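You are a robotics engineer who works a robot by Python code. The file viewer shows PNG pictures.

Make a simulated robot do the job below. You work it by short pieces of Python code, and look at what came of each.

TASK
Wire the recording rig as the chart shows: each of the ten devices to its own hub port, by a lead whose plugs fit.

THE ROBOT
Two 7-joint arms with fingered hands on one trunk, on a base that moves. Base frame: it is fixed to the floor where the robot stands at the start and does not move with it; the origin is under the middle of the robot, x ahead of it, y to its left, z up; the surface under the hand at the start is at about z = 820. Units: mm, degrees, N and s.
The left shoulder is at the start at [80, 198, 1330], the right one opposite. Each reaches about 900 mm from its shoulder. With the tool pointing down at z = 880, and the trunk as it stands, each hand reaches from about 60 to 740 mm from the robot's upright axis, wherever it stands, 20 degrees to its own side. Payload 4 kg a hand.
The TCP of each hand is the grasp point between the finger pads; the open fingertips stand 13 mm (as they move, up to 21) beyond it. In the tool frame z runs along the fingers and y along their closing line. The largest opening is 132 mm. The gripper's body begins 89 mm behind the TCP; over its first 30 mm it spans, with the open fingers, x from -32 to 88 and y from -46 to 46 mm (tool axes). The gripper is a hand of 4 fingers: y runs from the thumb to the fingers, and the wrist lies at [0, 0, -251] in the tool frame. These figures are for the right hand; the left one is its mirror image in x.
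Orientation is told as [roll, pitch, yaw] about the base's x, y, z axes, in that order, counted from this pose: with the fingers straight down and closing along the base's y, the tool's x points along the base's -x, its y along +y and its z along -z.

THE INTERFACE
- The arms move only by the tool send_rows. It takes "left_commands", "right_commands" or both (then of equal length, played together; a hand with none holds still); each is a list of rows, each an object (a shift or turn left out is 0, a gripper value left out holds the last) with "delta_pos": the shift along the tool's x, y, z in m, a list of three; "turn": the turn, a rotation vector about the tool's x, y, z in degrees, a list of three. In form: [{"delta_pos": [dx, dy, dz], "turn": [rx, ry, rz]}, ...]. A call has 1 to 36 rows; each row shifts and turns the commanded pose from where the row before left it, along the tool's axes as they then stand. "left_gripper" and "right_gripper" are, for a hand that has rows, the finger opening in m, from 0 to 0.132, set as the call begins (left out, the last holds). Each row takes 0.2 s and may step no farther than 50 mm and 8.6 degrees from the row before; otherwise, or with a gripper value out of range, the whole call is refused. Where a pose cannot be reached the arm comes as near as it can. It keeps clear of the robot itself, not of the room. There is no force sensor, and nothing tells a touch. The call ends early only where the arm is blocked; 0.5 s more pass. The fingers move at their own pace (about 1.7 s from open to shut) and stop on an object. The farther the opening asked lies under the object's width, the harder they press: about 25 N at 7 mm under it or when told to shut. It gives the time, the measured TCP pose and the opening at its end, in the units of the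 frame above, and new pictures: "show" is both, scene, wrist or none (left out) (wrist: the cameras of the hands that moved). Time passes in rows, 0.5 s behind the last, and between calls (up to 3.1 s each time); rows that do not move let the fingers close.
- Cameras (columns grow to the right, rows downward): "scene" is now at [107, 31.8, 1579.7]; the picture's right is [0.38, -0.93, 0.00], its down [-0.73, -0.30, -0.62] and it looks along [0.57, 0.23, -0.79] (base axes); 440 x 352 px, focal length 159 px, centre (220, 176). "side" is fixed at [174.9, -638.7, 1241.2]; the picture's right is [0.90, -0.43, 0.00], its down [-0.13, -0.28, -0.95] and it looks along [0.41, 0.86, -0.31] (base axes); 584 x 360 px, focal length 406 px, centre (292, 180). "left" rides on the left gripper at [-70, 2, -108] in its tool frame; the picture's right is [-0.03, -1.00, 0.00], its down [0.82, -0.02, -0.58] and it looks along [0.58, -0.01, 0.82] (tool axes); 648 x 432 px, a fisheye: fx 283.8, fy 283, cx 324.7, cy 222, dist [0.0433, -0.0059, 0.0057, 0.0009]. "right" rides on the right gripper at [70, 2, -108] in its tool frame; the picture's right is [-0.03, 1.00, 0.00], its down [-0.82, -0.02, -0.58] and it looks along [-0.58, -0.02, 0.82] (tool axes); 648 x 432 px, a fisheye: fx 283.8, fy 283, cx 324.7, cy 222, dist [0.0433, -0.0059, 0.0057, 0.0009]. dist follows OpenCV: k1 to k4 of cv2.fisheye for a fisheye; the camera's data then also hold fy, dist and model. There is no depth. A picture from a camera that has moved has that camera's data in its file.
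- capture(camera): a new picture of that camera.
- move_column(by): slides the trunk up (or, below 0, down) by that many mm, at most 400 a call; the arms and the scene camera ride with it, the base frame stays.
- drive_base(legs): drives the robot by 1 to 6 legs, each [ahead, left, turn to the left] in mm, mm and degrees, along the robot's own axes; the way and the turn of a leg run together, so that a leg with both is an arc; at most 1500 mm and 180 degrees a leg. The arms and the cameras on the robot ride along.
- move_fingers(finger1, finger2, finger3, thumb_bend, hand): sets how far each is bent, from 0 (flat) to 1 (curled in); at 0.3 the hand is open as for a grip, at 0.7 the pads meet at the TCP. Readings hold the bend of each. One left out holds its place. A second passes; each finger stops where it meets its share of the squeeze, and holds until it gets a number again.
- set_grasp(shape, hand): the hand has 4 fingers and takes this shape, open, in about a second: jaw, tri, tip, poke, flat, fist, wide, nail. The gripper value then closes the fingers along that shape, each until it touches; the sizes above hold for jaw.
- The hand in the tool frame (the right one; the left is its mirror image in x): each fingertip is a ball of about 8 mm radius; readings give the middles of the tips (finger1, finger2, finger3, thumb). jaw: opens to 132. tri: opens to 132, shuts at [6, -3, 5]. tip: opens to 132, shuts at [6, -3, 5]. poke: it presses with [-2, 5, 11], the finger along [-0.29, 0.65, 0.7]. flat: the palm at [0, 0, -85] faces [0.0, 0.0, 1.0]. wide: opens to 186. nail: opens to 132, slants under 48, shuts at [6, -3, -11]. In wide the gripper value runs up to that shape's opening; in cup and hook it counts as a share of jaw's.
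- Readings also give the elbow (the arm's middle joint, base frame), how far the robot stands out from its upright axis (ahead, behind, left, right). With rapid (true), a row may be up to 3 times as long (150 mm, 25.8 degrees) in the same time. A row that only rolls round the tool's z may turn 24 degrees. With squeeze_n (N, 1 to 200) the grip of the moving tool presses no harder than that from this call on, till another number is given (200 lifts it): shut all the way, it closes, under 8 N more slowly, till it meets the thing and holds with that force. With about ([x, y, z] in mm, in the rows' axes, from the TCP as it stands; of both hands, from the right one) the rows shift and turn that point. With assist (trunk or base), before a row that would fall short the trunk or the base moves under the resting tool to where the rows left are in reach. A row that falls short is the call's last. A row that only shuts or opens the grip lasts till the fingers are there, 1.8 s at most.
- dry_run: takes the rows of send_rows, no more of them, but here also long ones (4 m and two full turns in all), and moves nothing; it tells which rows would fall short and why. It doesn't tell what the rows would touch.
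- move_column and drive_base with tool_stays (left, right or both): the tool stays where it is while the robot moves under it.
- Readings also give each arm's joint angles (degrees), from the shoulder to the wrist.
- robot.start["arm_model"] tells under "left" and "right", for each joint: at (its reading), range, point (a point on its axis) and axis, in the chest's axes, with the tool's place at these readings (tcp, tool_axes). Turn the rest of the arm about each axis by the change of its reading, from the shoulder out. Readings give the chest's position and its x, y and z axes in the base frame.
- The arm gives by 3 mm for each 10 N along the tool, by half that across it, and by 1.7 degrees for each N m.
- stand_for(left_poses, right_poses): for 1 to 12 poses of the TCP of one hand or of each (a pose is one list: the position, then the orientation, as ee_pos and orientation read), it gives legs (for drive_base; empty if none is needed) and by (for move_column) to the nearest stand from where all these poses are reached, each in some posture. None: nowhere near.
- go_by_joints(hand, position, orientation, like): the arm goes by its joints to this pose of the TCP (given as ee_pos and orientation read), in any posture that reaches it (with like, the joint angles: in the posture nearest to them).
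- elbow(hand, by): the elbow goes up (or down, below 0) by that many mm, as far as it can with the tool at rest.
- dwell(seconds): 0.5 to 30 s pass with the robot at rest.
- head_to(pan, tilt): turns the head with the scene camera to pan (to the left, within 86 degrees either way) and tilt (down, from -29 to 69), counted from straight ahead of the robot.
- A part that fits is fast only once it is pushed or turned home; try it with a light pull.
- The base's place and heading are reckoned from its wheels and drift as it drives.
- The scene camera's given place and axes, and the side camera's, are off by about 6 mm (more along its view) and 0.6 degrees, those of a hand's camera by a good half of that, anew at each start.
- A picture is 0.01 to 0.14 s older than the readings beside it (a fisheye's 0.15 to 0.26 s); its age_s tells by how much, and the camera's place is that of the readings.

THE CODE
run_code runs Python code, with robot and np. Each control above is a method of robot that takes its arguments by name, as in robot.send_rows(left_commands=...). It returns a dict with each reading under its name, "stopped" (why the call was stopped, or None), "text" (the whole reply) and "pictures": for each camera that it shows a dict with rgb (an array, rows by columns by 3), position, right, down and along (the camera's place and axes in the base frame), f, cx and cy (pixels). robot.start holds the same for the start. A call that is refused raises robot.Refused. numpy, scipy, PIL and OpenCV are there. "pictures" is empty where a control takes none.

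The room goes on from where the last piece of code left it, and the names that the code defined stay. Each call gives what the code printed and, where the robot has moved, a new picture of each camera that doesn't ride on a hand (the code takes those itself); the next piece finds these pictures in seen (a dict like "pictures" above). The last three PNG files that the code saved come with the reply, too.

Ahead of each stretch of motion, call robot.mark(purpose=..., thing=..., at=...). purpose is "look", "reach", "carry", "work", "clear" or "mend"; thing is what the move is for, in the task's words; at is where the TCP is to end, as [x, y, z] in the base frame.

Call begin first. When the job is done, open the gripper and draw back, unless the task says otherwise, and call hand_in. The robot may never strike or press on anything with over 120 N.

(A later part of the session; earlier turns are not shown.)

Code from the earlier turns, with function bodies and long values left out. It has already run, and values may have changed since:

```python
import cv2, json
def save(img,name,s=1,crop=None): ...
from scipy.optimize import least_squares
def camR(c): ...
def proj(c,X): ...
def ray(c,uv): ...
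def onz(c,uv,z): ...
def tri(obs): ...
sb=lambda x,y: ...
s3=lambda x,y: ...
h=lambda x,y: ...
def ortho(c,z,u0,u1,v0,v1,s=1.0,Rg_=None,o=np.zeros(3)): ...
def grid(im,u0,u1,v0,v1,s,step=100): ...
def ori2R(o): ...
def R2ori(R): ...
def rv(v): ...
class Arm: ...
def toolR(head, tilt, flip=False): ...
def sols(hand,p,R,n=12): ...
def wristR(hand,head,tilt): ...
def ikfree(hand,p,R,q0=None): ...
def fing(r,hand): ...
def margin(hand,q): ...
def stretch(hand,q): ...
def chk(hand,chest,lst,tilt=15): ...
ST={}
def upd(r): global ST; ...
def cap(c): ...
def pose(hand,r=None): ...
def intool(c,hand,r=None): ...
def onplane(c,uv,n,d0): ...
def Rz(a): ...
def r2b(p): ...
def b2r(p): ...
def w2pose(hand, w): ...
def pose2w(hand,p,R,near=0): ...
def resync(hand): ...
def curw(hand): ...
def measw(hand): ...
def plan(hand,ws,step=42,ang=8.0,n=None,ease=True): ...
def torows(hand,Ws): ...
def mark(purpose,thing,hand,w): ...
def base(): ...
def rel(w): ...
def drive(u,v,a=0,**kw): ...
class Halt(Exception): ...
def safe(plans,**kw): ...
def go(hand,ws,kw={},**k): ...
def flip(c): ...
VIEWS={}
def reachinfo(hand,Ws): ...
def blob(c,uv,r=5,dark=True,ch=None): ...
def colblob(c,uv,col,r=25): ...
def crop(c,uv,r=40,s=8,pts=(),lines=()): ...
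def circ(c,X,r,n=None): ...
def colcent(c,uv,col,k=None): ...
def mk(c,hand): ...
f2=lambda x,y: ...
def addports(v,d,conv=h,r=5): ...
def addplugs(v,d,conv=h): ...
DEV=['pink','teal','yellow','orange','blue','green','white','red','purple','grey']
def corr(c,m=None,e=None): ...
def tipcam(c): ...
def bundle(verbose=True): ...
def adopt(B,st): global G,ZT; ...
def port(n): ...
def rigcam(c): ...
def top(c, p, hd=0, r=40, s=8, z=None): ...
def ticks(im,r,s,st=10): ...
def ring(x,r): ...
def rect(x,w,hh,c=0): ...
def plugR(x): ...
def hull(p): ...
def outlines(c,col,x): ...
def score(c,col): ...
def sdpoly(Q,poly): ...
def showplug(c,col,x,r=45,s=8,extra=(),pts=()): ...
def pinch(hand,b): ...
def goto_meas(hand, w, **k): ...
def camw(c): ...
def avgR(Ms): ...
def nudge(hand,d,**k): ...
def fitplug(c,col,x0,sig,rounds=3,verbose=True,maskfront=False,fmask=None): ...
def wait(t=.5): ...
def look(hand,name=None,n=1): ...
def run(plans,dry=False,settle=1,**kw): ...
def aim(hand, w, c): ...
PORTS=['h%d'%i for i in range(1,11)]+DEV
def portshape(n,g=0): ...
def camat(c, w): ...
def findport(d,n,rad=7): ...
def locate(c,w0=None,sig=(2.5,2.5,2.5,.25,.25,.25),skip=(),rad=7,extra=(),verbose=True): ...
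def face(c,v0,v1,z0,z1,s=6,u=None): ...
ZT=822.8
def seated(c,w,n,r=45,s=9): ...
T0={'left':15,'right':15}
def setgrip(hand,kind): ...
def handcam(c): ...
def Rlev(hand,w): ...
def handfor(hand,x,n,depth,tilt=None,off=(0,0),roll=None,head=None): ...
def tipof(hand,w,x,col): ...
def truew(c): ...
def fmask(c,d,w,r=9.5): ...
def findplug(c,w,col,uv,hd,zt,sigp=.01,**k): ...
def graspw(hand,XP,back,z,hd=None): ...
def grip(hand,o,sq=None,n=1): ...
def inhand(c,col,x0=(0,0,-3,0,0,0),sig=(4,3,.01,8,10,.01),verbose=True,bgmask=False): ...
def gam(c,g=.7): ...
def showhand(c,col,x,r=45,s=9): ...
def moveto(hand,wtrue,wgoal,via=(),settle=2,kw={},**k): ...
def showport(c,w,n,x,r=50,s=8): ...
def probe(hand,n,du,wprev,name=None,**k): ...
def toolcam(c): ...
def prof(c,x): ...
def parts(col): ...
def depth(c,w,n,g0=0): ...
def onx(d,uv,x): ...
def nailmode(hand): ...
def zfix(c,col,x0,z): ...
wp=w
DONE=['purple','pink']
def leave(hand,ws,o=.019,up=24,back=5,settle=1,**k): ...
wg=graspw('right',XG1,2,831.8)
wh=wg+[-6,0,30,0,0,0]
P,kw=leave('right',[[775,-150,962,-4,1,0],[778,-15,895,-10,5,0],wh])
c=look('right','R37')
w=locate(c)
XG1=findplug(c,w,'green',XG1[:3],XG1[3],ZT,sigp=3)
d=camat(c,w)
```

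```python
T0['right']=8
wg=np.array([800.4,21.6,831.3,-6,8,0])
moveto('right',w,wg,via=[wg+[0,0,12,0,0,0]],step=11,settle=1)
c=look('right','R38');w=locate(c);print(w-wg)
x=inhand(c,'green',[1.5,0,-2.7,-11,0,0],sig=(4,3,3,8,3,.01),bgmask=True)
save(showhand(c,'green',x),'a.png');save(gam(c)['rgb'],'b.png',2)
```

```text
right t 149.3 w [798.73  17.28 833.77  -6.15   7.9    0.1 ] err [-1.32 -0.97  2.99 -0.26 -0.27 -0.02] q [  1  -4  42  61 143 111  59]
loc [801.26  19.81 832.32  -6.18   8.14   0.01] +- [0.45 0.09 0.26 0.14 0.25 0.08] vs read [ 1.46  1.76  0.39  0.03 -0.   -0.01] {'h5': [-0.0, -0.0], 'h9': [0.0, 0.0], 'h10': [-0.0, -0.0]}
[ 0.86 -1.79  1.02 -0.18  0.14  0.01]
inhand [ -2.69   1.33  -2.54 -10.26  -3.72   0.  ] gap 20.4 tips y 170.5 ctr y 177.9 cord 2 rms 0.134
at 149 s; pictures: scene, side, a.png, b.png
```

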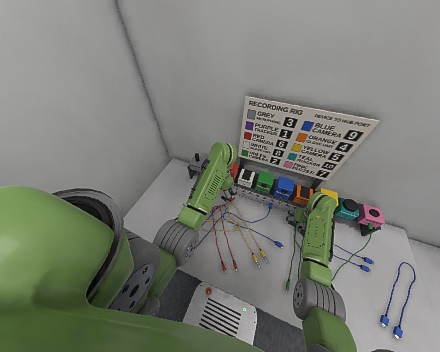

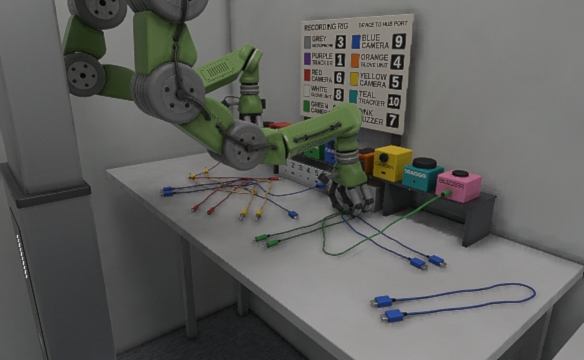

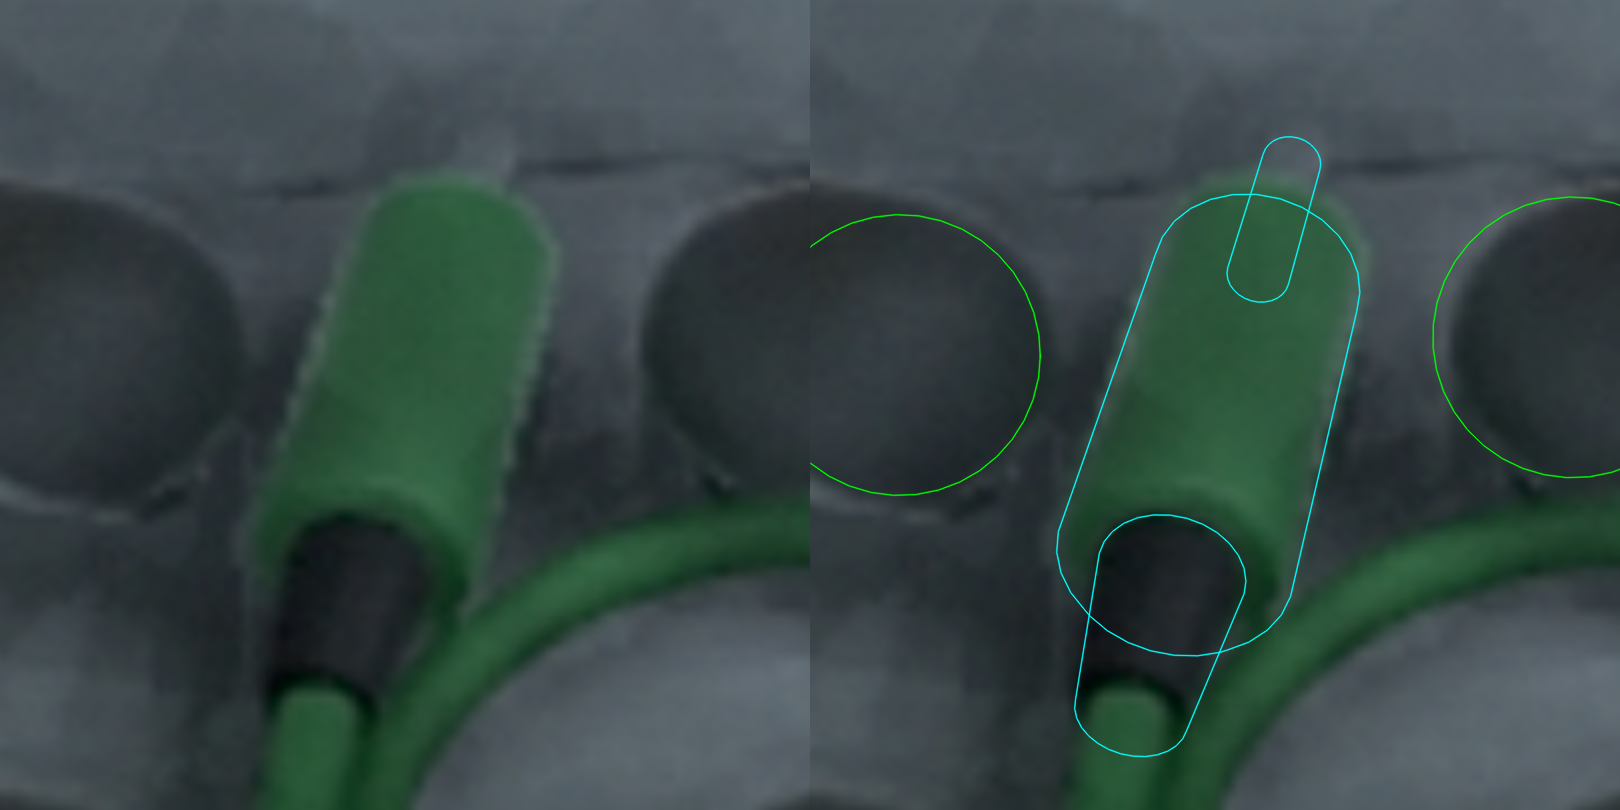

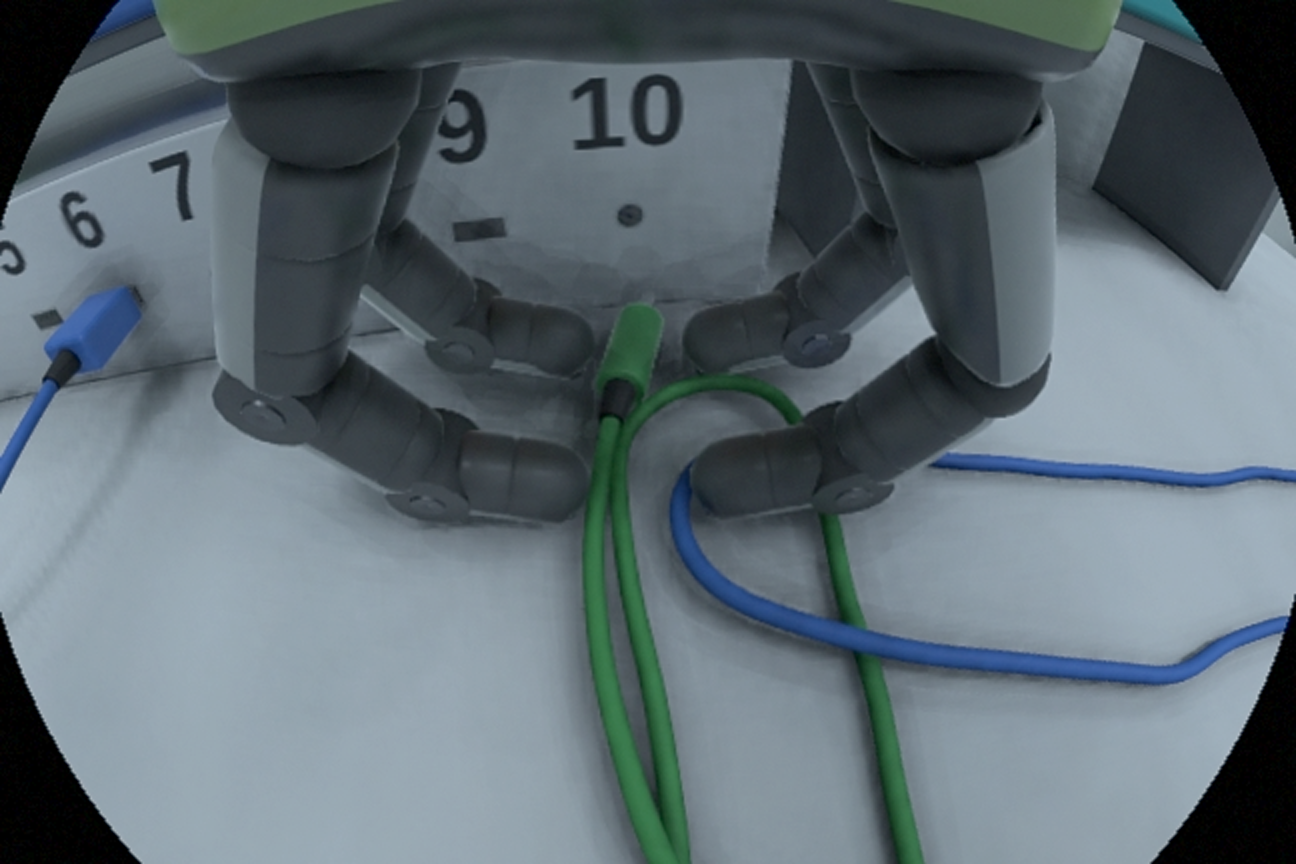

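```python
w0=curw('right');safe({'right':np.array([w0+[0,.8,-.6,0,0,0]]*3)},settle=0,right_gripper=0,squeeze_n=5)
grip('right',0,5)
c=look('right','R39');x=inhand(c,'green',[0,0,-2.7,-8,0,0],sig=(4,3,3,8,3,.01));a1=showhand(c,'green',x,40,6)
mark('carry','green lead plug to hub port 7','right',handfor('right',x,'h7',-8))
w0=curw('right')
go('right',[w0+[-8,1,24,0,0,0]],step=8,kw=dict(settle=0));fing(ST,'right')
c=look('right','R40');w=locate(c);x=inhand(c,'green',x,sig=(4,3,3,8,5,.01))
save(np.vstack([a1,showhand(c,'green',x,40,6)]),'a.png');save(gam(c)['rgb'],'b.png',2)
```

```text
right t 150.5 w [799.    20.51 833.87  -6.15   7.9    0.1 ] err [-1.05  1.46  3.69 -0.26 -0.27 -0.02] q [  1  -4  42  61 143 111  59]
right t 151.1 w [798.45  19.25 833.    -6.06   8.     0.  ] err [-1.6   0.2   2.82 -0.17 -0.17 -0.12] q [  1  -4  42  61 143 111  59]
right nail 6.4 [0.74, 0.73, 0.73, 0.59] [[18.2, 9.4, -12.3], [-18.7, 11.5, -11.8], [-18.2, -10.7, -10.9], [17.8, -9.9, -10.3]] None
inhand [-5.95 -0.24  1.06 -5.3  -3.89  0.  ] gap 8.0 tips y 169.5 ctr y 176.5 cord 4 rms 0.13
right t 152.5 w [792.01  19.49 853.9   -5.66   8.     0.  ] err [-0.04 -0.56 -0.28  0.23 -0.17 -0.12] q [  1  -7  46  64 141 116  56]
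right nail 5.6 [0.74, 0.73, 0.73, 0.59] [[18.2, 9.4, -12.3], [-18.7, 11.5, -11.8], [-18.2, -10.0, -11.3], [17.8, -9.9, -10.3]] None
loc [794.32  22.47 850.68  -5.84   8.02   0.03] +- [0.64 0.22 0.42 0.21 0.25 0.13] vs read [ 0.17  1.75 -1.77 -0.06 -0.02  0.06] {'h5': [0.0, -0.0], 'h10': [-0.0, 0.0]}
inhand [-0.88  0.5  -2.72 -0.62 -2.93 -0.  ] gap 7.4 tips y 169.5 ctr y 175.7 cord 15 rms 0.132
at 153 s; pictures: scene, side, a.png, b.png
```

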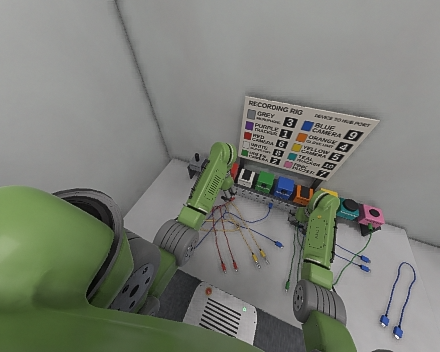

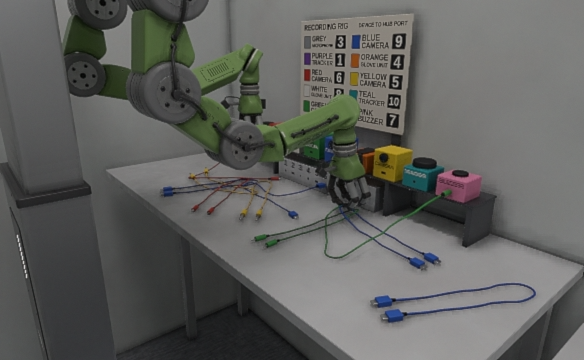

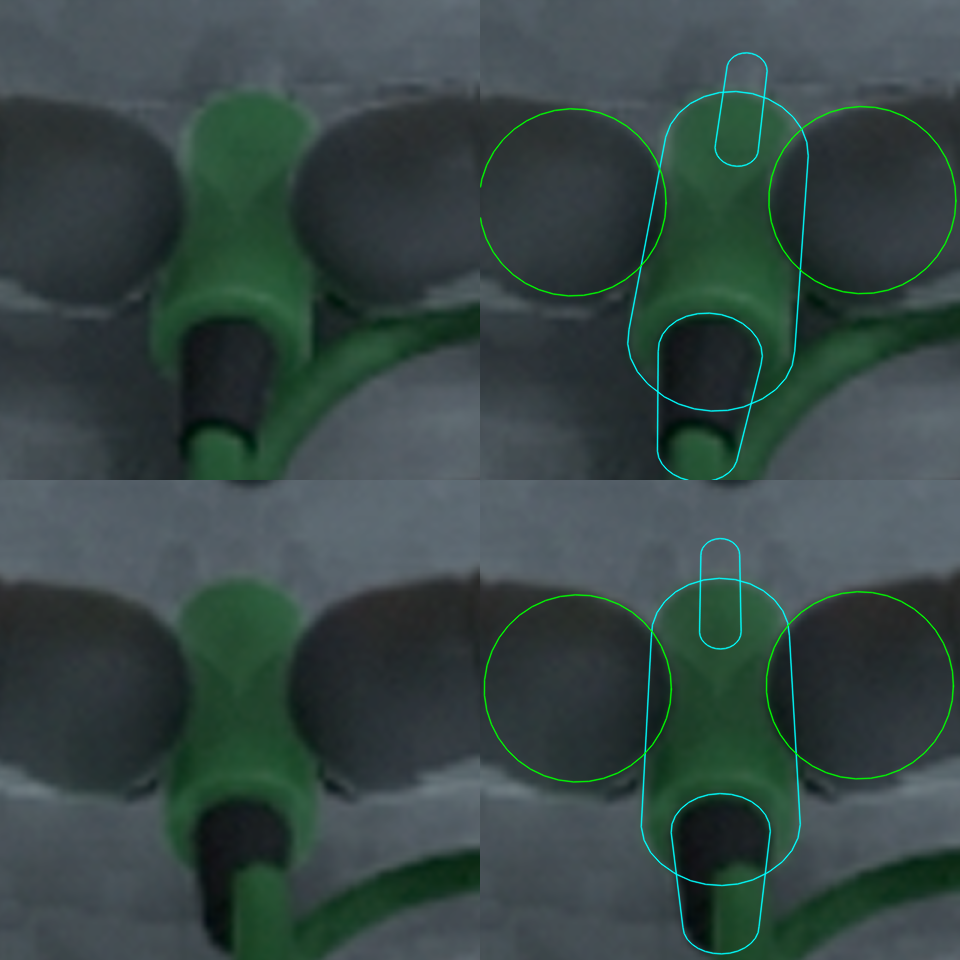

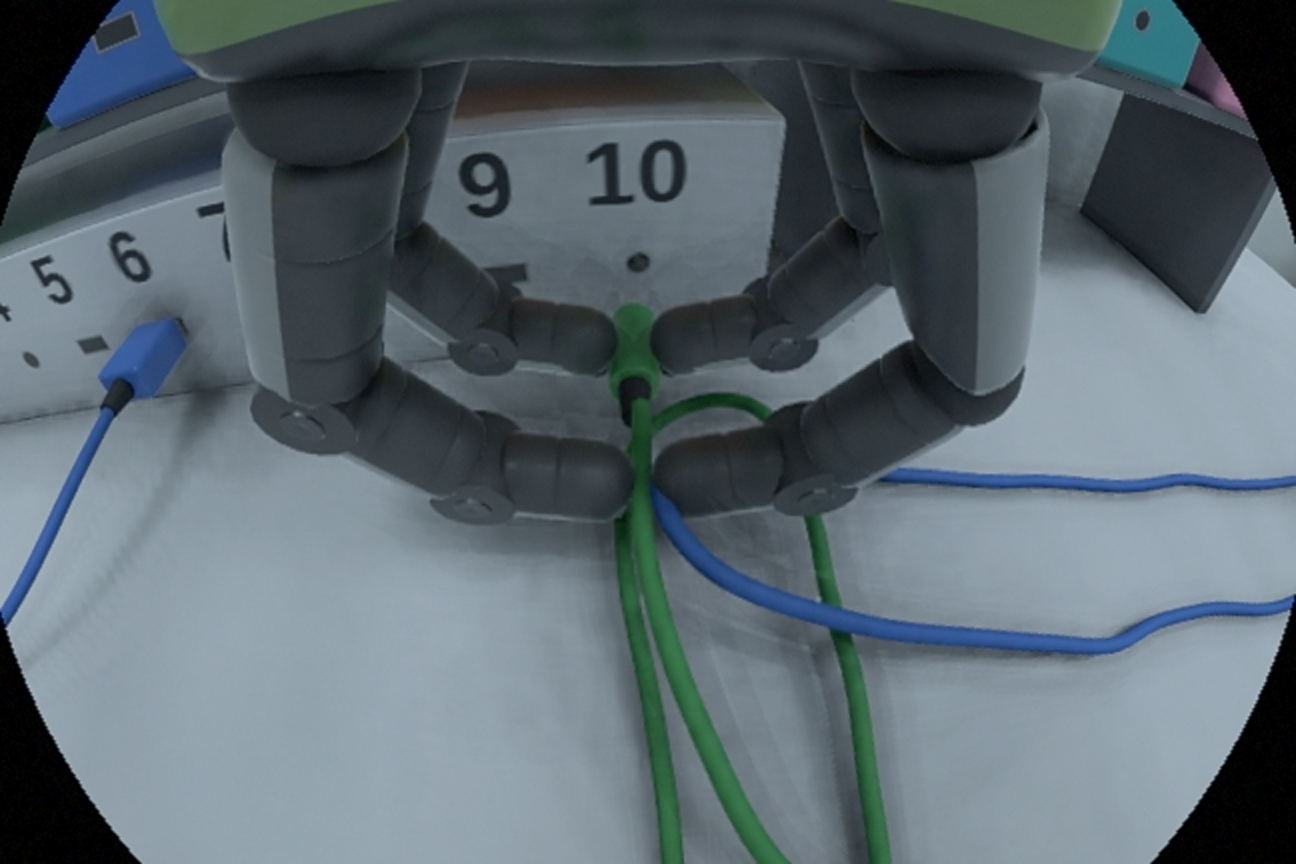

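```python
save(crop(gam(c),(330,230),60,8),'a.png');s=cap('side');save(crop(gam(s),(350,215),45,10),'b.png')
```

```text
at 153 s; pictures: a.png, b.png
```

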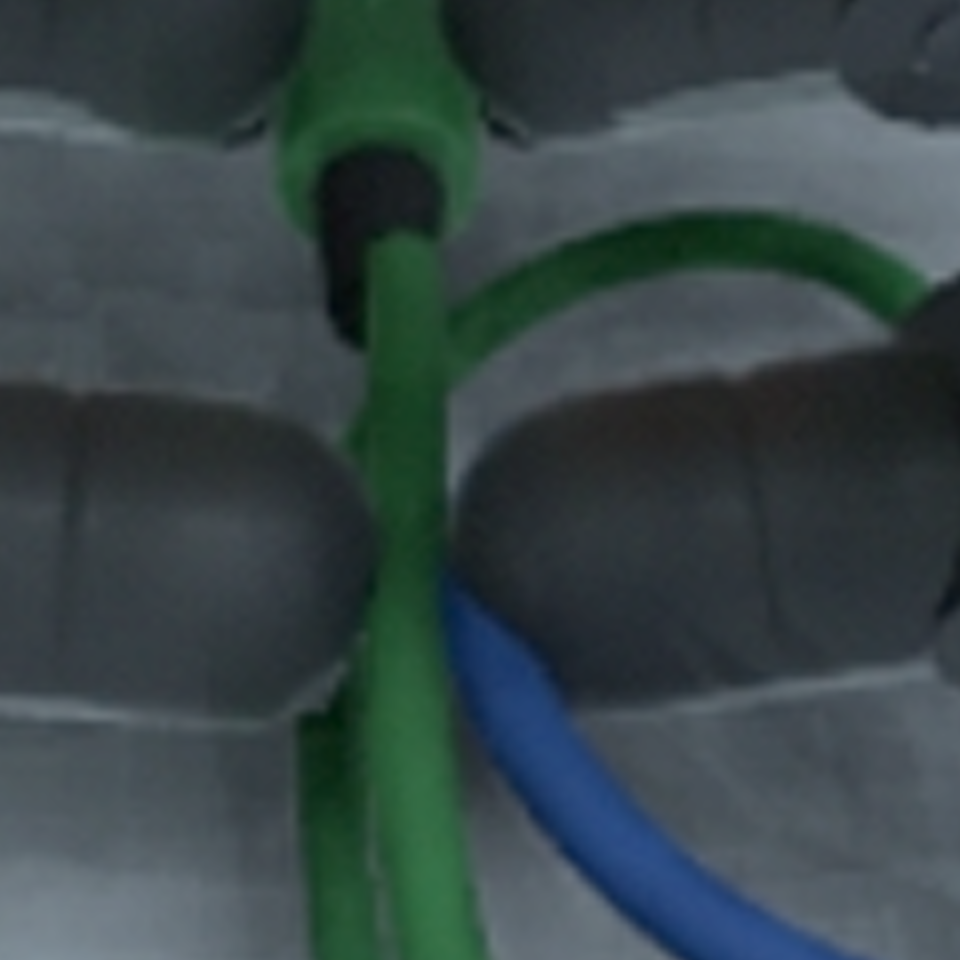

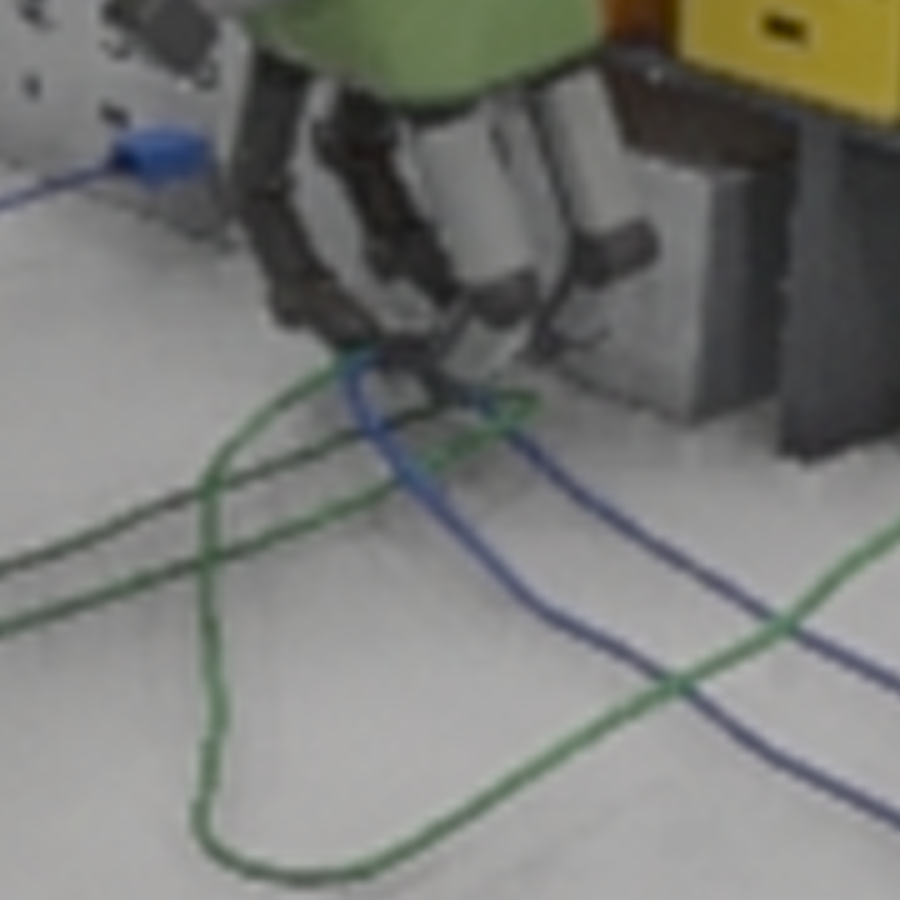

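```python
XH=np.array([-.8,.4,-2.8,-.6,-2,0])
wg=handfor('right',XH,'h7',-6,roll=9);print(wg)
moveto('right',w,wg,via=[[784,70,860,-3,9,5],[787,122,858,0,10,9]],kw=dict(right_gripper=0,squeeze_n=200),step=30)
c=look('right','R41');w=locate(c);x=inhand(c,'green',XH,sig=(4,3,3,8,10,.01));fing(ST,'right')
print(tipof('right',w,x,'green')-port('h7'),w-curw('right'))
save(showport(c,w,'h7',x),'a.png');save(gam(c)['rgb'],'b.png',2)
```

```text
[796.43 130.95 853.54   0.6   10.     9.  ]
right t 154.2 w [791.3  128.48 858.66   0.49  10.22   8.66] err [-2.85 -0.06  1.62 -0.06  0.06 -0.43] q [ -8  -6  43  67 150 112  63]
loc [794.77 130.16 857.28   0.49  10.25   8.66] +- [1.28 1.06 0.85 0.19 0.25 0.16] vs read [ 0.66  2.58  0.28 -0.09  0.02 -0.09] {'h1': [0.1, -0.0], 'h2': [-0.0, 0.0], 'h3': [-0.0, -0.0]}
inhand [ 0.17  0.17 -4.13  0.07 -2.07 -0.  ] gap 7.0 tips y 170.1 ctr y 176.5 cord 4 rms 0.054
right nail 2.3 [0.75, 0.73, 0.73, 0.87] [[18.3, 9.0, -11.5], [-18.7, 11.5, -11.8], [-17.5, -10.0, -10.1], [17.9, -7.6, -11.6]] None
[-6.63 -0.59  2.56] [ 0.61  1.63  0.24 -0.06  0.1  -0.44]
at 154 s; pictures: scene, side, a.png, b.png
```

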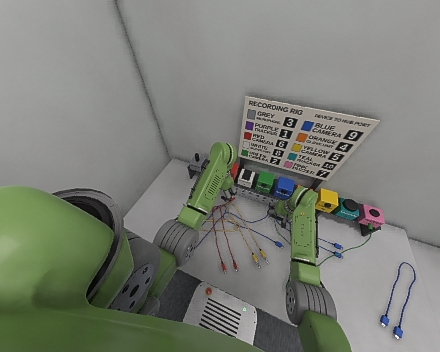

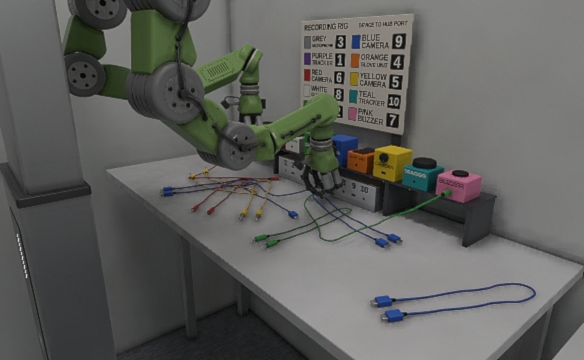

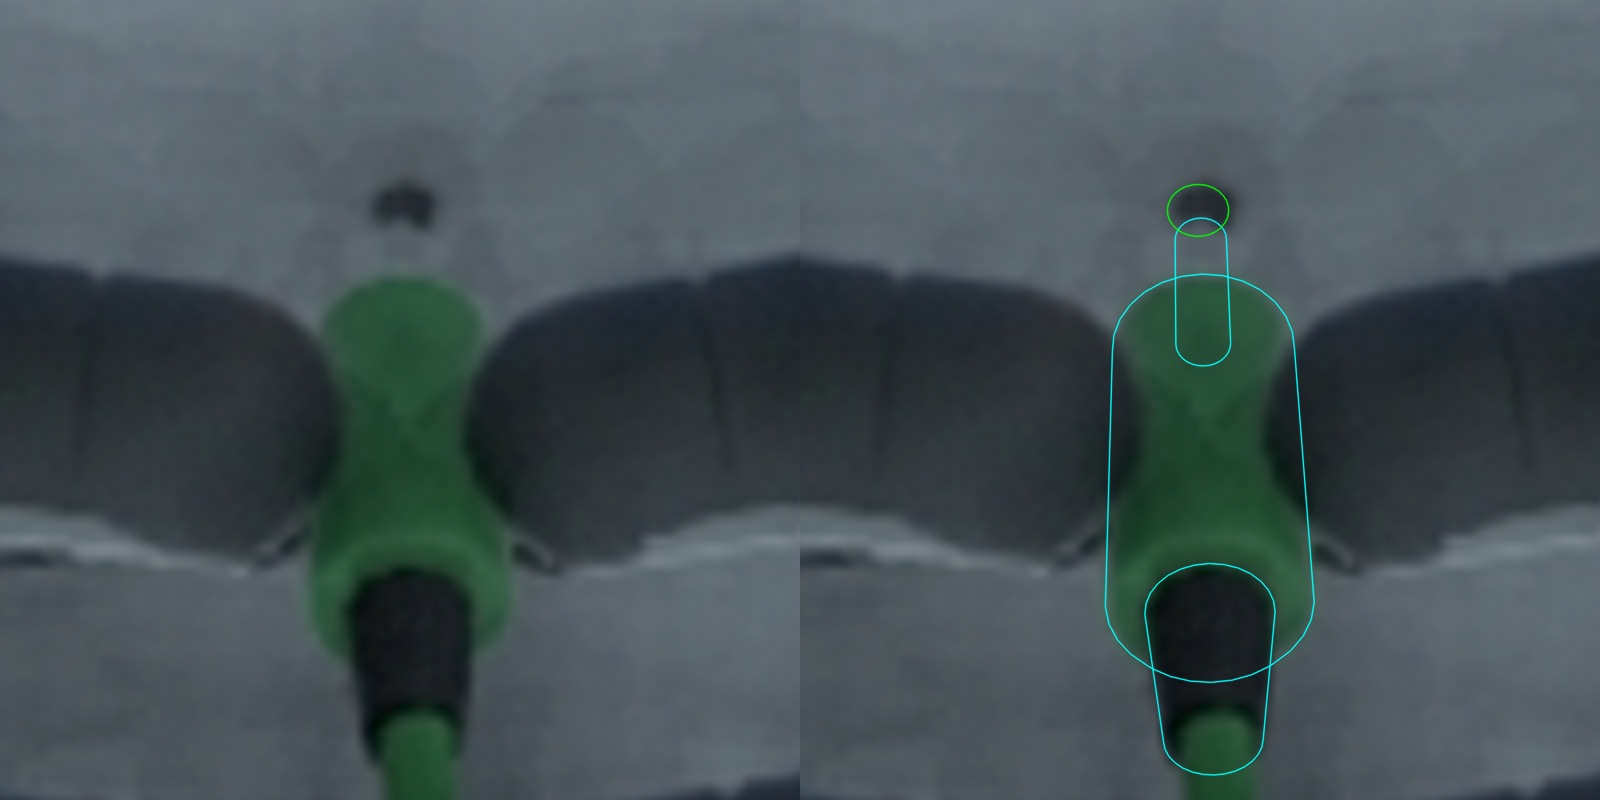

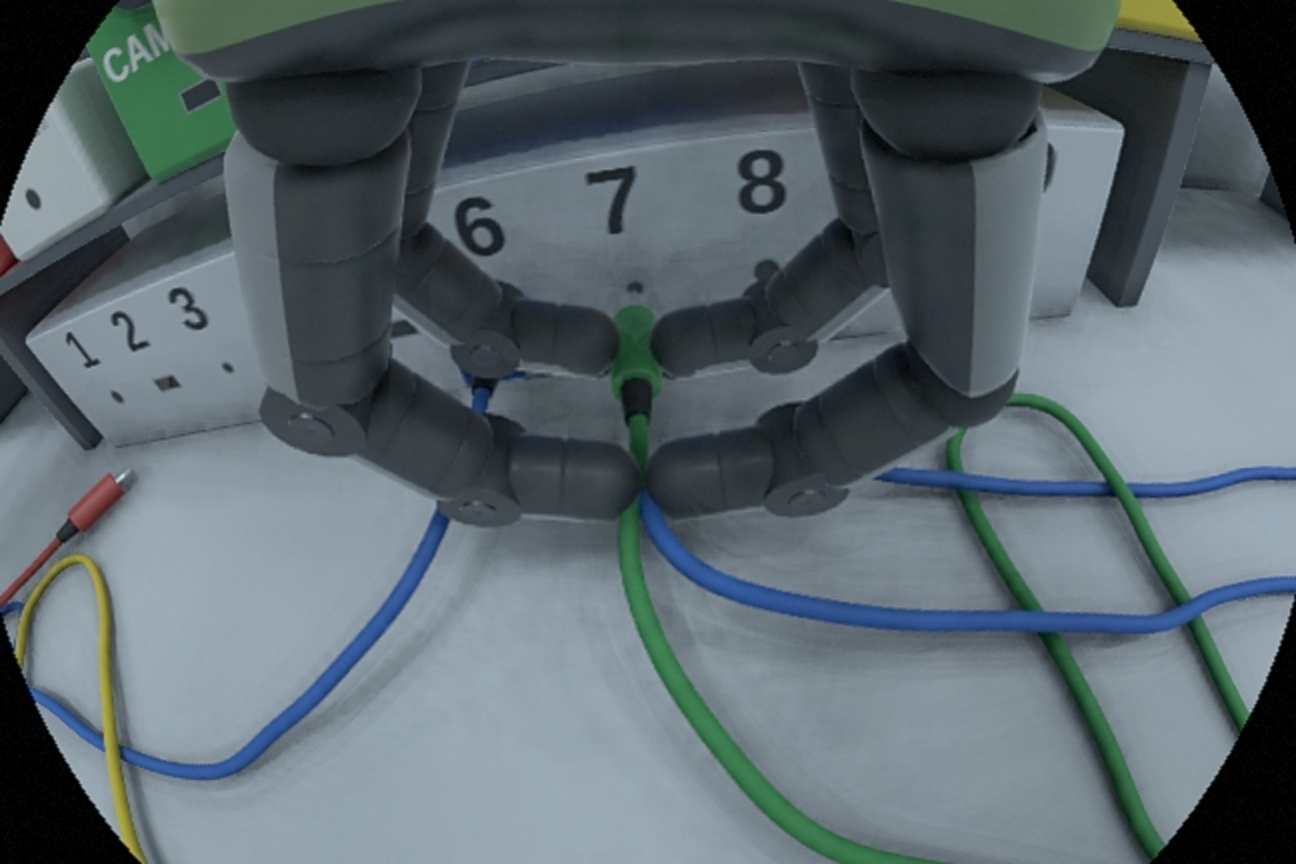

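```python
FEAT={}
for i in range(1,11): FEAT['d%d'%i]=(port('h%d'%i)+[0,0,26],17 if i==10 else 12,12)
for n in DEV: FEAT['t'+n]=(port(n)+[0,0,18],32,8)
def patch(d,k,s=4,m=0):
    p,a,b=FEAT[k];im=face(d,p[1]-a-m,p[1]+a+m,p[2]-b-m,p[2]+b+m,s).astype(np.float32)
    return im.mean(2)
def inview(d,k,m=0):
    p,a,b=FEAT[k];X=p+np.array([[0,sa*(a+m),sb*(b+m)] for sa in(-1,1) for sb in(-1,1)]);q=proj(d,X)
    if ((X-d['position'])@d['along']).min()<10 or q.min()<3 or q[:,0].max()>645 or q[:,1].max()>429 or np.hypot(*(q-[d['cx'],d['cy']]).T).max()>325: return 0
    return np.sqrt(cv2.contourArea(q[[0,1,3,2]].astype(np.float32))/(4*(a+m)*(b+m)))
CAMS={}
for nm,c_ in VIEWS.items():
    if 'hand' not in c_ or nm in('S',): continue
    try:
        w_=locate(c_,verbose=False)
        if len(c_['ob'])>=4: CAMS[nm]=camat(c_,w_)
    except Exception as e: pass
print({k:len(VIEWS[k]['ob']) for k in CAMS})
rows=[];CAND={}
for k in FEAT:
    if k[0]!='d': continue
    L=[]
    for nm,d in CAMS.items():
        r_=inview(d,k)
        if r_>0:
            g=patch(d,k);bd=np.r_[g[:4].ravel(),g[-4:].ravel(),g[:,:4].ravel(),g[:,-4:].ravel()]
            if bd.min()>.68*np.median(bd) and g.min()<.55*np.median(bd): L.append((r_,nm,g/np.median(bd)))
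    L.sort(key=lambda t:-t[0]);CAND[k]=L;print(k,[(nm,round(r_,2)) for r_,nm,g in L[:8]])
    row=np.zeros((96,136*8))
    for j,(r_,nm,g) in enumerate(L[:8]): row[:,136*j:136*j+g.shape[1]]=g
    rows.append(row)
save((np.vstack(rows)*200).clip(0,255).astype(np.uint8),'a.png')
```

```text
{'R2': 15, 'R3': 6, 'R0': 12, 'L10': 5, 'L11': 5, 'L14': 4, 'L17': 4, 'L20': 6, 'L22': 5, 'L25': 5, 'L26': 6, 'L31': 4, 'L32': 7, 'L33': 6, 'L34': 6, 'L35': 5, 'L36': 6, 'L37': 5, 'R6': 4, 'R10': 6, 'R11': 6, 'R12': 6, 'R13': 7, 'R14': 6, 'R15': 6, 'R16': 6, 'R17': 5, 'L38': 4, 'R18': 5, 'R19': 5, 'R20': 5, 'R21': 5, 'R22': 5, 'R27': 6, 'R28': 4, 'R29': 4, 'R30': 4, 'R31': 4, 'R32': 4, 'R33': 4, 'R34': 4, 'R35': 4, 'R36': 4, 'R39': 4}
d1 [('L22', np.float64(1.89)), ('L25', np.float64(1.78)), ('L20', np.float64(1.72)), ('L10', np.float64(1.72)), ('L11', np.float64(1.72)), ('L14', np.float64(1.64)), ('L17', np.float64(1.62)), ('R17', np.float64(1.04))]
d2 [('L14', np.float64(1.43)), ('L17', np.float64(1.42)), ('L32', np.float64(0.74)), ('L33', np.float64(0.72)), ('L34', np.float64(0.71)), ('L35', np.float64(0.7)), ('L36', np.float64(0.7)), ('L31', np.float64(0.64))]
d3 [('R2', np.float64(0.67)), ('L32', np.float64(0.66)), ('L33', np.float64(0.64)), ('L34', np.float64(0.63)), ('L35', np.float64(0.62)), ('L36', np.float64(0.62)), ('L31', np.float64(0.57))]
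d4 [('R22', np.float64(1.39)), ('R2', np.float64(0.73)), ('L32', np.float64(0.59)), ('L33', np.float64(0.57)), ('L34', np.float64(0.56)), ('L35', np.float64(0.55)), ('L36', np.float64(0.55)), ('L31', np.float64(0.51))]
d5 [('L32', np.float64(0.53)), ('L33', np.float64(0.51)), ('L34', np.float64(0.5)), ('L35', np.float64(0.5)), ('L36', np.float64(0.49))]
d6 [('R19', np.float64(1.81)), ('R12', np.float64(1.79)), ('R18', np.float64(1.79)), ('R20', np.float64(1.79)), ('R21', np.float64(1.78)), ('R11', np.float64(1.77)), ('R10', np.float64(1.74)), ('R39', np.float64(1.44))]
d7 [('R39', np.float64(1.69)), ('L25', np.float64(0.89)), ('L10', np.float64(0.88)), ('L11', np.float64(0.88)), ('L20', np.float64(0.87)), ('R3', np.float64(0.64))]
d8 [('R22', np.float64(1.25)), ('R2', np.float64(0.86)), ('R27', np.float64(0.53)), ('R30', np.float64(0.51)), ('R28', np.float64(0.51)), ('R0', np.float64(0.48))]
d9 [('R21', np.float64(1.38)), ('R20', np.float64(1.38)), ('R12', np.float64(1.35)), ('R11', np.float64(1.34)), ('R10', np.float64(1.33)), ('R22', np.float64(1.11)), ('R2', np.float64(0.84)), ('R27', np.float64(0.58))]
d10 [('R22', np.float64(0.97)), ('R2', np.float64(0.8)), ('R27', np.float64(0.65)), ('R31', np.float64(0.64)), ('R32', np.float64(0.64)), ('R33', np.float64(0.64)), ('R30', np.float64(0.64)), ('R28', np.float64(0.63))]
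at 154 s; pictures: a.png
```

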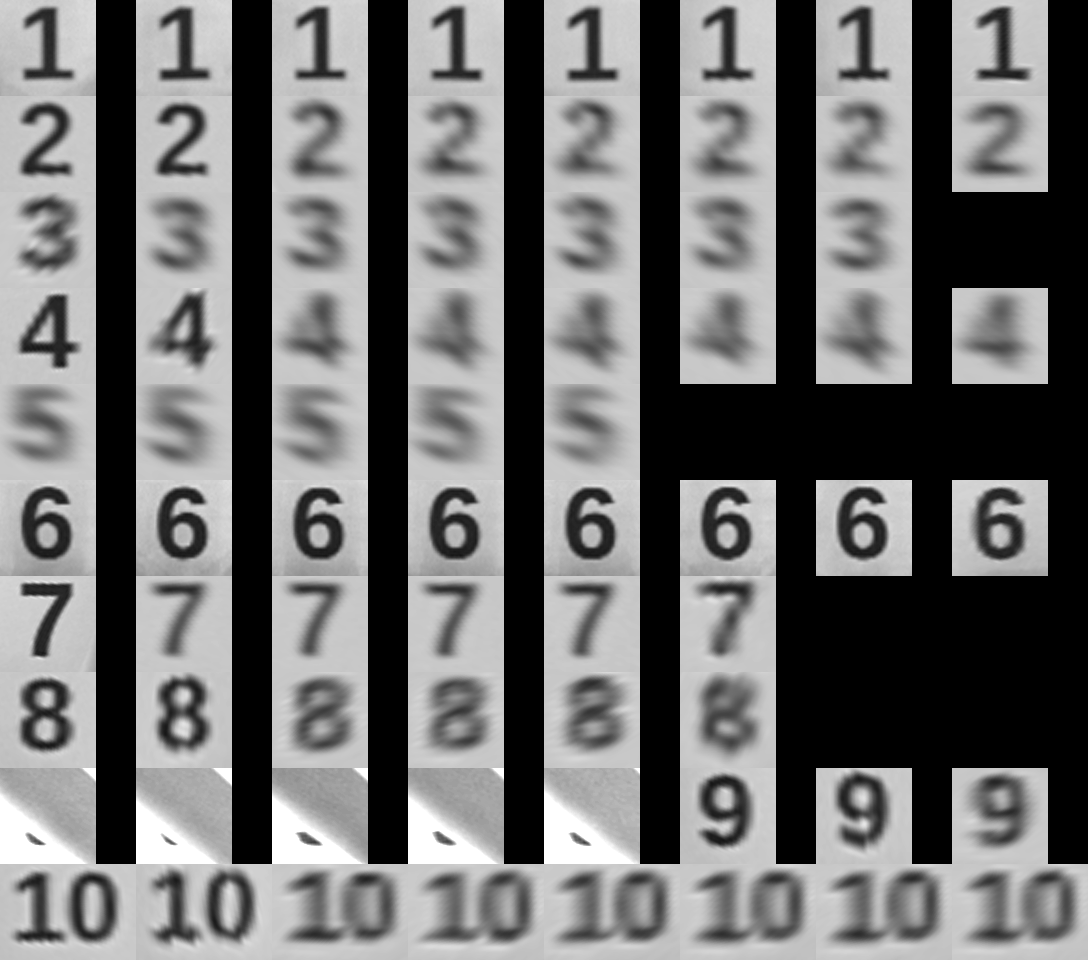

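```python
for i in range(1,11): FEAT['d%d'%i]=(port('h%d'%i)+[0,0,27],17 if i==10 else 10.5,12)
for nm in ['R37','R41','R38']: CAMS[nm]=camat(VIEWS[nm],locate(VIEWS[nm],verbose=False))
TM={};TO={}
def addfeat(d,k): TM[k]=(patch(d,k),inview(d,k));TO[k]=np.zeros(3)
for k,nm in dict(d1='L22',d2='L14',d3='R41',d4='R22',d5='R37',d6='R19',d7='R39',d8='R22',d9='R22',d10='R22',tpink='R27').items(): addfeat(CAMS[nm],k)
def findfeat(d,k,m=4,thr=.93):
    r_=inview(d,k,1)
    if r_<.55: return None
    g=patch(d,k,4,m);t,rt=TM[k];sg=4*.8*np.sqrt(abs(1/r_**2-1/rt**2))+.01
    if r_<rt: t=cv2.GaussianBlur(t,(0,0),sg)
    else: g=cv2.GaussianBlur(g,(0,0),sg)
    M=cv2.matchTemplate(g,t,cv2.TM_CCOEFF_NORMED);j,i=np.unravel_index(M.argmax(),M.shape)
    if M[j,i]<thr or min(i,j)==0 or max(i,j)==M.shape[0]-1: return None
    q=lambda a,b,c_:.5*(a-c_)/(a-2*b+c_)
    dv,dz=-(i+q(*M[j,i-1:i+2]))/4+m,-(j+q(*M[j-1:j+2,i]))/4+m
    return proj(d,FEAT[k][0]+[0,dv,dz])[0],M[j,i]
def locate(c,w0=None,sig=(2.5,2.5,2.5,.25,.25,.25),skip=(),rad=7,extra=(),verbose=True):
    w0=camw(c) if w0 is None else np.array(w0,float);d=camat(c,w0);ob={};XX={}
    for n in PORTS:
        if n in skip or n in DONE: continue
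        f_=findport(d,n,rad)
        if f_: ob[n]=f_[0];XX[n]=port(n)
    w1=w0
    for it in range(2):
        for k in TM:
            if k in ob and it: continue
            f_=findfeat(camat(c,w1),k)
            if f_: ob[k]=f_[0];XX[k]=FEAT[k][0]+TO[k]
        if not ob and not extra: c['ob']={};print('no landmarks');return w0
        X=np.array([XX[n] for n in ob]+[e[0] for e in extra]);U=np.array(list(ob.values())+[e[1] for e in extra]);sg=np.array([.2 if n in PORTS else .3 for n in ob]+[.3]*len(extra))[:,None]
        res=lambda w:np.r_[((proj(camat(c,w),X)-U)/sg).ravel(),(w-w0)/sig]
        sol=least_squares(res,w0,loss='soft_l1',f_scale=2);w1=sol.x
    sd=np.sqrt(np.diag(np.linalg.inv(sol.jac.T@sol.jac)));e=sol.fun[:-6].reshape(-1,2)*sg
    if verbose: print('loc',sol.x,'+-',sd[:3],'vs read',(sol.x-w0)[:3],' '.join('%s:%.1f'%(n,np.hypot(*ee)) for n,ee in zip(ob,e)))
    c['ob']=ob;c['w']=sol.x;return sol.x
DONE=[]
use=['R2','L10','L14','L22','L25','L32','R6','R10','R14','R19','R22','R27','R37','R38','R39','R41','R23','R24']
for it in range(3):
    acc={k:[] for k in TM}
    for nm in use:
        c_=VIEWS[nm];w_=locate(c_,verbose=(it==2));d=camat(c_,w_)
        for k in TM:
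            if k in c_['ob'] and len(c_['ob'])>=5:
                r_=ray(d,c_['ob'][k][None])[0];p=d['position']+r_*(G[1]-d['position'][0])/r_[0];acc[k].append(np.r_[p-FEAT[k][0],inview(d,k)**2])
    for k in TM:
        if acc[k]: a=np.array(acc[k]);TO[k]=np.average(a[:,:3],0,a[:,3])
print({k:TO[k][1:].round(2).tolist() for k in TO})
DONE=['purple','pink','h6']
save(np.hstack([cv2.copyMakeBorder(TM[k][0],0,96-TM[k][0].shape[0],0,2,0) for k in TM]).astype(np.uint8),'a.png')
```

```text
Traceback (most recent call last):
  File "code115", line 41, in <module>
    c_=VIEWS[nm];w_=locate(c_,verbose=(it==2));d=camat(c_,w_)
                    ~~~~~~^^^^^^^^^^^^^^^^^^^^
  File "code115", line 27, in locate
    f_=findfeat(camat(c,w1),k)
  File "code115", line 9, in findfeat
    g=patch(d,k,4,m);t,rt=TM[k];sg=4*.8*np.sqrt(abs(1/r_**2-1/rt**2))+.01
                                                            ~^~~~~~
ZeroDivisionError: division by zero
at 154 s; pictures: none, as the robot has not moved
```

```python
print({k:round(TM[k][1],2) for k in TM})
for k in TM:
    if TM[k][1]==0: TM[k]=(TM[k][0],1.1)
use=['R2','L10','L14','L22','L25','L32','R6','R10','R14','R19','R22','R27','R37','R38','R39','R41','R23','R24']
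for it in range(3):
    acc={k:[] for k in TM}
    for nm in use:
        c_=VIEWS[nm]
        if it==2: print(nm,end=' ')
        w_=locate(c_,verbose=(it==2));d=camat(c_,w_)
        for k in TM:
            if k in c_['ob'] and len(c_['ob'])>=5:
                r_=ray(d,c_['ob'][k][None])[0];p=d['position']+r_*(G[1]-d['position'][0])/r_[0];acc[k].append(np.r_[p-FEAT[k][0],inview(d,k)**2+.01])
    for k in TM:
        if acc[k]: a=np.array(acc[k]);TO[k]=np.average(a[:,:3],0,a[:,3])
print({k:TO[k][1:].round(2).tolist() for k in TO})
DONE=['purple','pink','h6']
save(np.hstack([cv2.copyMakeBorder(TM[k][0],0,96-TM[k][0].shape[0],0,2,0) for k in TM]).astype(np.uint8),'a.png')
```

```text
{'d1': np.float64(1.9), 'd2': np.float64(1.43), 'd3': np.float64(1.11), 'd4': np.float64(1.4), 'd5': 0, 'd6': np.float64(1.81), 'd7': np.float64(1.7), 'd8': np.float64(1.25), 'd9': np.float64(1.11), 'd10': np.float64(0.97), 'tpink': np.float64(1.71)}
R2 loc [ 810.37   74.01 1014.63  -10.22   14.78   -0.19] +- [0.19 0.13 0.13] vs read [-0.48 -0.26 -0.44] h1:0.2 h2:0.0 h3:0.1 h4:0.1 h5:0.1 h6:0.0 h7:0.1 h8:0.0 h9:0.1 h10:0.2 yellow:0.1 orange:0.1 blue:0.2 green:0.1 white:0.0 d1:0.3 d2:0.2 d3:0.2 d4:0.2 d6:0.3 d7:0.2 d8:0.2 d9:0.1 d10:0.3
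L10 loc [785.07 357.28 866.64  -0.7   14.9   -0.1 ] +- [0.14 0.11 0.18] vs read [1.34 0.51 0.38] h1:0.0 h4:0.1 h7:0.1 h8:0.0 purple:0.0 d1:0.1 d7:0.4
L14 loc [780.7  367.19 865.45 -26.94  15.24  -0.09] +- [0.45 0.2  0.29] vs read [0.07 0.54 1.08] h1:0.0 h2:0.1 h3:0.2 yellow:0.1 d1:0.3 d2:0.1 d3:0.2
L22 loc [806.   360.57 869.89   1.23  16.58   0.18] +- [0.11 0.09 0.12] vs read [2.71 1.93 0.69] h1:0.1 h3:0.1 h4:0.1 h7:0.1 purple:0.0 d1:0.1 d6:0.4
L25 loc [795.55 361.78 869.94   1.47  15.     0.05] +- [0.12 0.1  0.15] vs read [ 2.48  0.46 -0.26] h1:0.0 h3:0.1 h4:0.1 h7:0.1 purple:0.0 d1:0.1 d6:0.4
L32 loc [785.55 511.17 940.41  -1.34  -2.43  -0.22] +- [0.35 0.12 0.32] vs read [ 1.72  1.12 -0.07] h2:0.3 h3:0.1 h4:0.1 h5:0.1 h6:0.1 white:0.1 purple:0.0 d2:0.2 d3:0.3 d4:0.4
R6 loc [702.55 103.94 876.43 -89.81  15.23  -0.25] +- [0.39 0.25 0.6 ] vs read [-0.95 -1.41 -0.64] h6:0.0 h7:0.1 h9:0.0 h10:0.1
R10 loc [796.82 171.14 870.06  -0.54  14.07   0.11] +- [0.1  0.11 0.12] vs read [0.69 0.27 0.3 ] h3:0.1 h4:0.1 h6:0.1 h8:0.0 h9:0.1 white:0.0 d1:0.2 d6:0.0
R14 loc [812.06 170.42 870.83  -0.62  14.34   0.22] +- [0.08 0.1  0.07] vs read [ 1.31  0.6  -0.49] h1:0.2 h3:0.2 h4:0.1 h8:0.1 h9:0.1 orange:0.1 d1:0.3 d6:0.1
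R19 loc [801.73 169.77 866.96   0.47  14.58  -0.05] +- [0.11 0.12 0.11] vs read [1.71 0.63 0.58] h1:0.2 h4:0.0 h8:0.0 h9:0.1 white:0.1 d1:0.3 d6:0.1
R22 loc [745.99 110.6  890.75 -40.16   0.28  -0.04] +- [0.17 0.28 0.32] vs read [ 0.34 -1.04 -1.3 ] h3:0.0 h4:0.1 h8:0.0 h9:0.1 h10:0.1 d4:0.2 d8:0.1 d9:0.2 d10:0.2
R27 loc [ 788.68 -225.02  941.89   -0.14   -0.26   -0.18] +- [0.37 0.11 0.31] vs read [-0.41  0.22 -0.37] h7:0.1 h8:0.1 h9:0.0 h10:0.1 pink:0.0 yellow:0.1 d9:0.4 d10:0.4 tpink:0.0
R37 loc [794.28  22.51 862.33 -12.14   5.92  -0.11] +- [0.31 0.13 0.25] vs read [ 0.12  1.38 -1.43] h5:0.1 h8:0.1 h10:0.0 d6:0.3 d10:0.1
R38 loc [801.05  19.83 832.44  -6.24   8.14  -0.03] +- [0.34 0.08 0.19] vs read [1.24 1.78 0.51] h5:0.0 h9:0.1 h10:0.1 d7:0.1 d10:0.1
R39 loc [800.83  20.64 831.94  -6.34   8.26  -0.03] +- [0.32 0.08 0.19] vs read [ 0.46  0.64 -0.86] h5:0.1 h7:0.2 h9:0.1 h10:0.1 d6:0.3 d7:0.1 d10:0.2
R41 loc [795.19 130.63 856.91   0.55  10.36   8.71] +- [0.41 0.13 0.22] vs read [ 1.08  3.05 -0.1 ] h1:0.2 h2:0.1 h3:0.1 d1:0.2 d2:0.2 d3:0.2 d7:0.1 d8:0.1
R23 loc [748.92  79.45 848.85 -89.73  -0.41   3.51] +- [0.65 0.44 0.62] vs read [-1.14 -0.35 -0.1 ] h7:0.1 d7:0.2
R24 loc [751.65  78.78 831.37 -90.87   0.12   3.55] +- [0.51 0.4  0.45] vs read [-0.33 -1.85  0.22] h7:0.1 d7:0.1
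{'d1': [-0.1, -0.05], 'd2': [-0.24, 0.04], 'd3': [0.37, 0.03], 'd4': [0.12, 0.11], 'd5': [0.0, 0.0], 'd6': [0.06, 0.07], 'd7': [0.17, 0.15], 'd8': [-0.17, 0.04], 'd9': [-0.27, 0.07], 'd10': [-0.31, -0.15], 'tpink': [-0.01, 0.0]}
at 154 s; pictures: a.png
```

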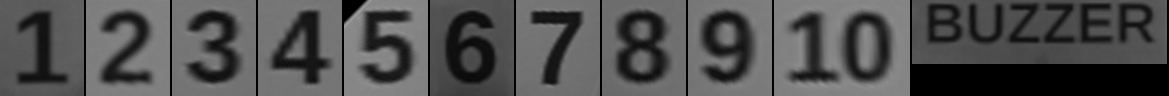

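```python
t,r_=TM['d5'];t=t.copy();yy,xx=np.mgrid[:96,:t.shape[1]];t[yy+xx<30]=np.median(t[-4:]);TM['d5']=(t,r_)
for n in DEV: FEAT['t'+n]=(port(n)+[0,0,20.5],32,8)
addfeat(CAMS['R27'],'tpink')
c=VIEWS['R41'];w=locate(c);x=zfix(c,'green',x,-3.4);XH=x.copy();print(tipof('right',w,XH,'green')-port('h7'))
hf=lambda dp:handfor('right',XH,'h7',dp,roll=9,tilt=10.5)
mark('work','green lead plug into hub port 7','right',hf(14))
moveto('right',w,hf(6),via=[hf(-4),hf(-1.5)],step=3,settle=0)
wp=w;c=look('right','R42');w=locate(c,skip=['h7']);x=zfix(c,'green',x,-3.4)
print(tipof('right',w,x,'green')-port('h7'),w-hf(6))
save(showport(c,w,'h7',x),'a.png')
```

```text
loc [795.15 130.63 856.93   0.54  10.37   8.7 ] +- [0.4  0.13 0.22] vs read [ 1.04  3.05 -0.07] h1:0.2 h2:0.1 h3:0.1 d1:0.2 d2:0.2 d3:0.2 d7:0.1 d8:0.1
inhand [-0.74  0.16 -3.4   0.07 -2.55 -0.  ] gap 7.0 tips y 170.1 ctr y 176.6 cord 4 rms 0.056
[-7.18 -0.18  2.73]
right t 155.7 w [804.27 129.14 855.14   0.02  10.24   9.35] err [-3.04  0.15  0.89  0.08 -0.05 -0.05] q [ -8  -3  41  65 152 111  64]
loc [806.56 131.   854.89   0.04  10.22   9.24] +- [0.29 0.1  0.16] vs read [ 0.19  2.52 -0.21] h1:0.2 h2:0.1 h3:0.1 green:0.1 d1:0.2 d2:0.3 d3:0.3 d7:0.1 d8:0.1
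inhand [-0.61  0.06 -3.4  -0.2   0.56 -0.  ] gap 7.0 tips y 170.1 ctr y 176.4 cord 4 rms 0.057
[ 4.33 -0.46  2.04] [-1.75 -0.08  0.75  0.12 -0.28  0.24]
at 156 s; pictures: scene, side, a.png
```

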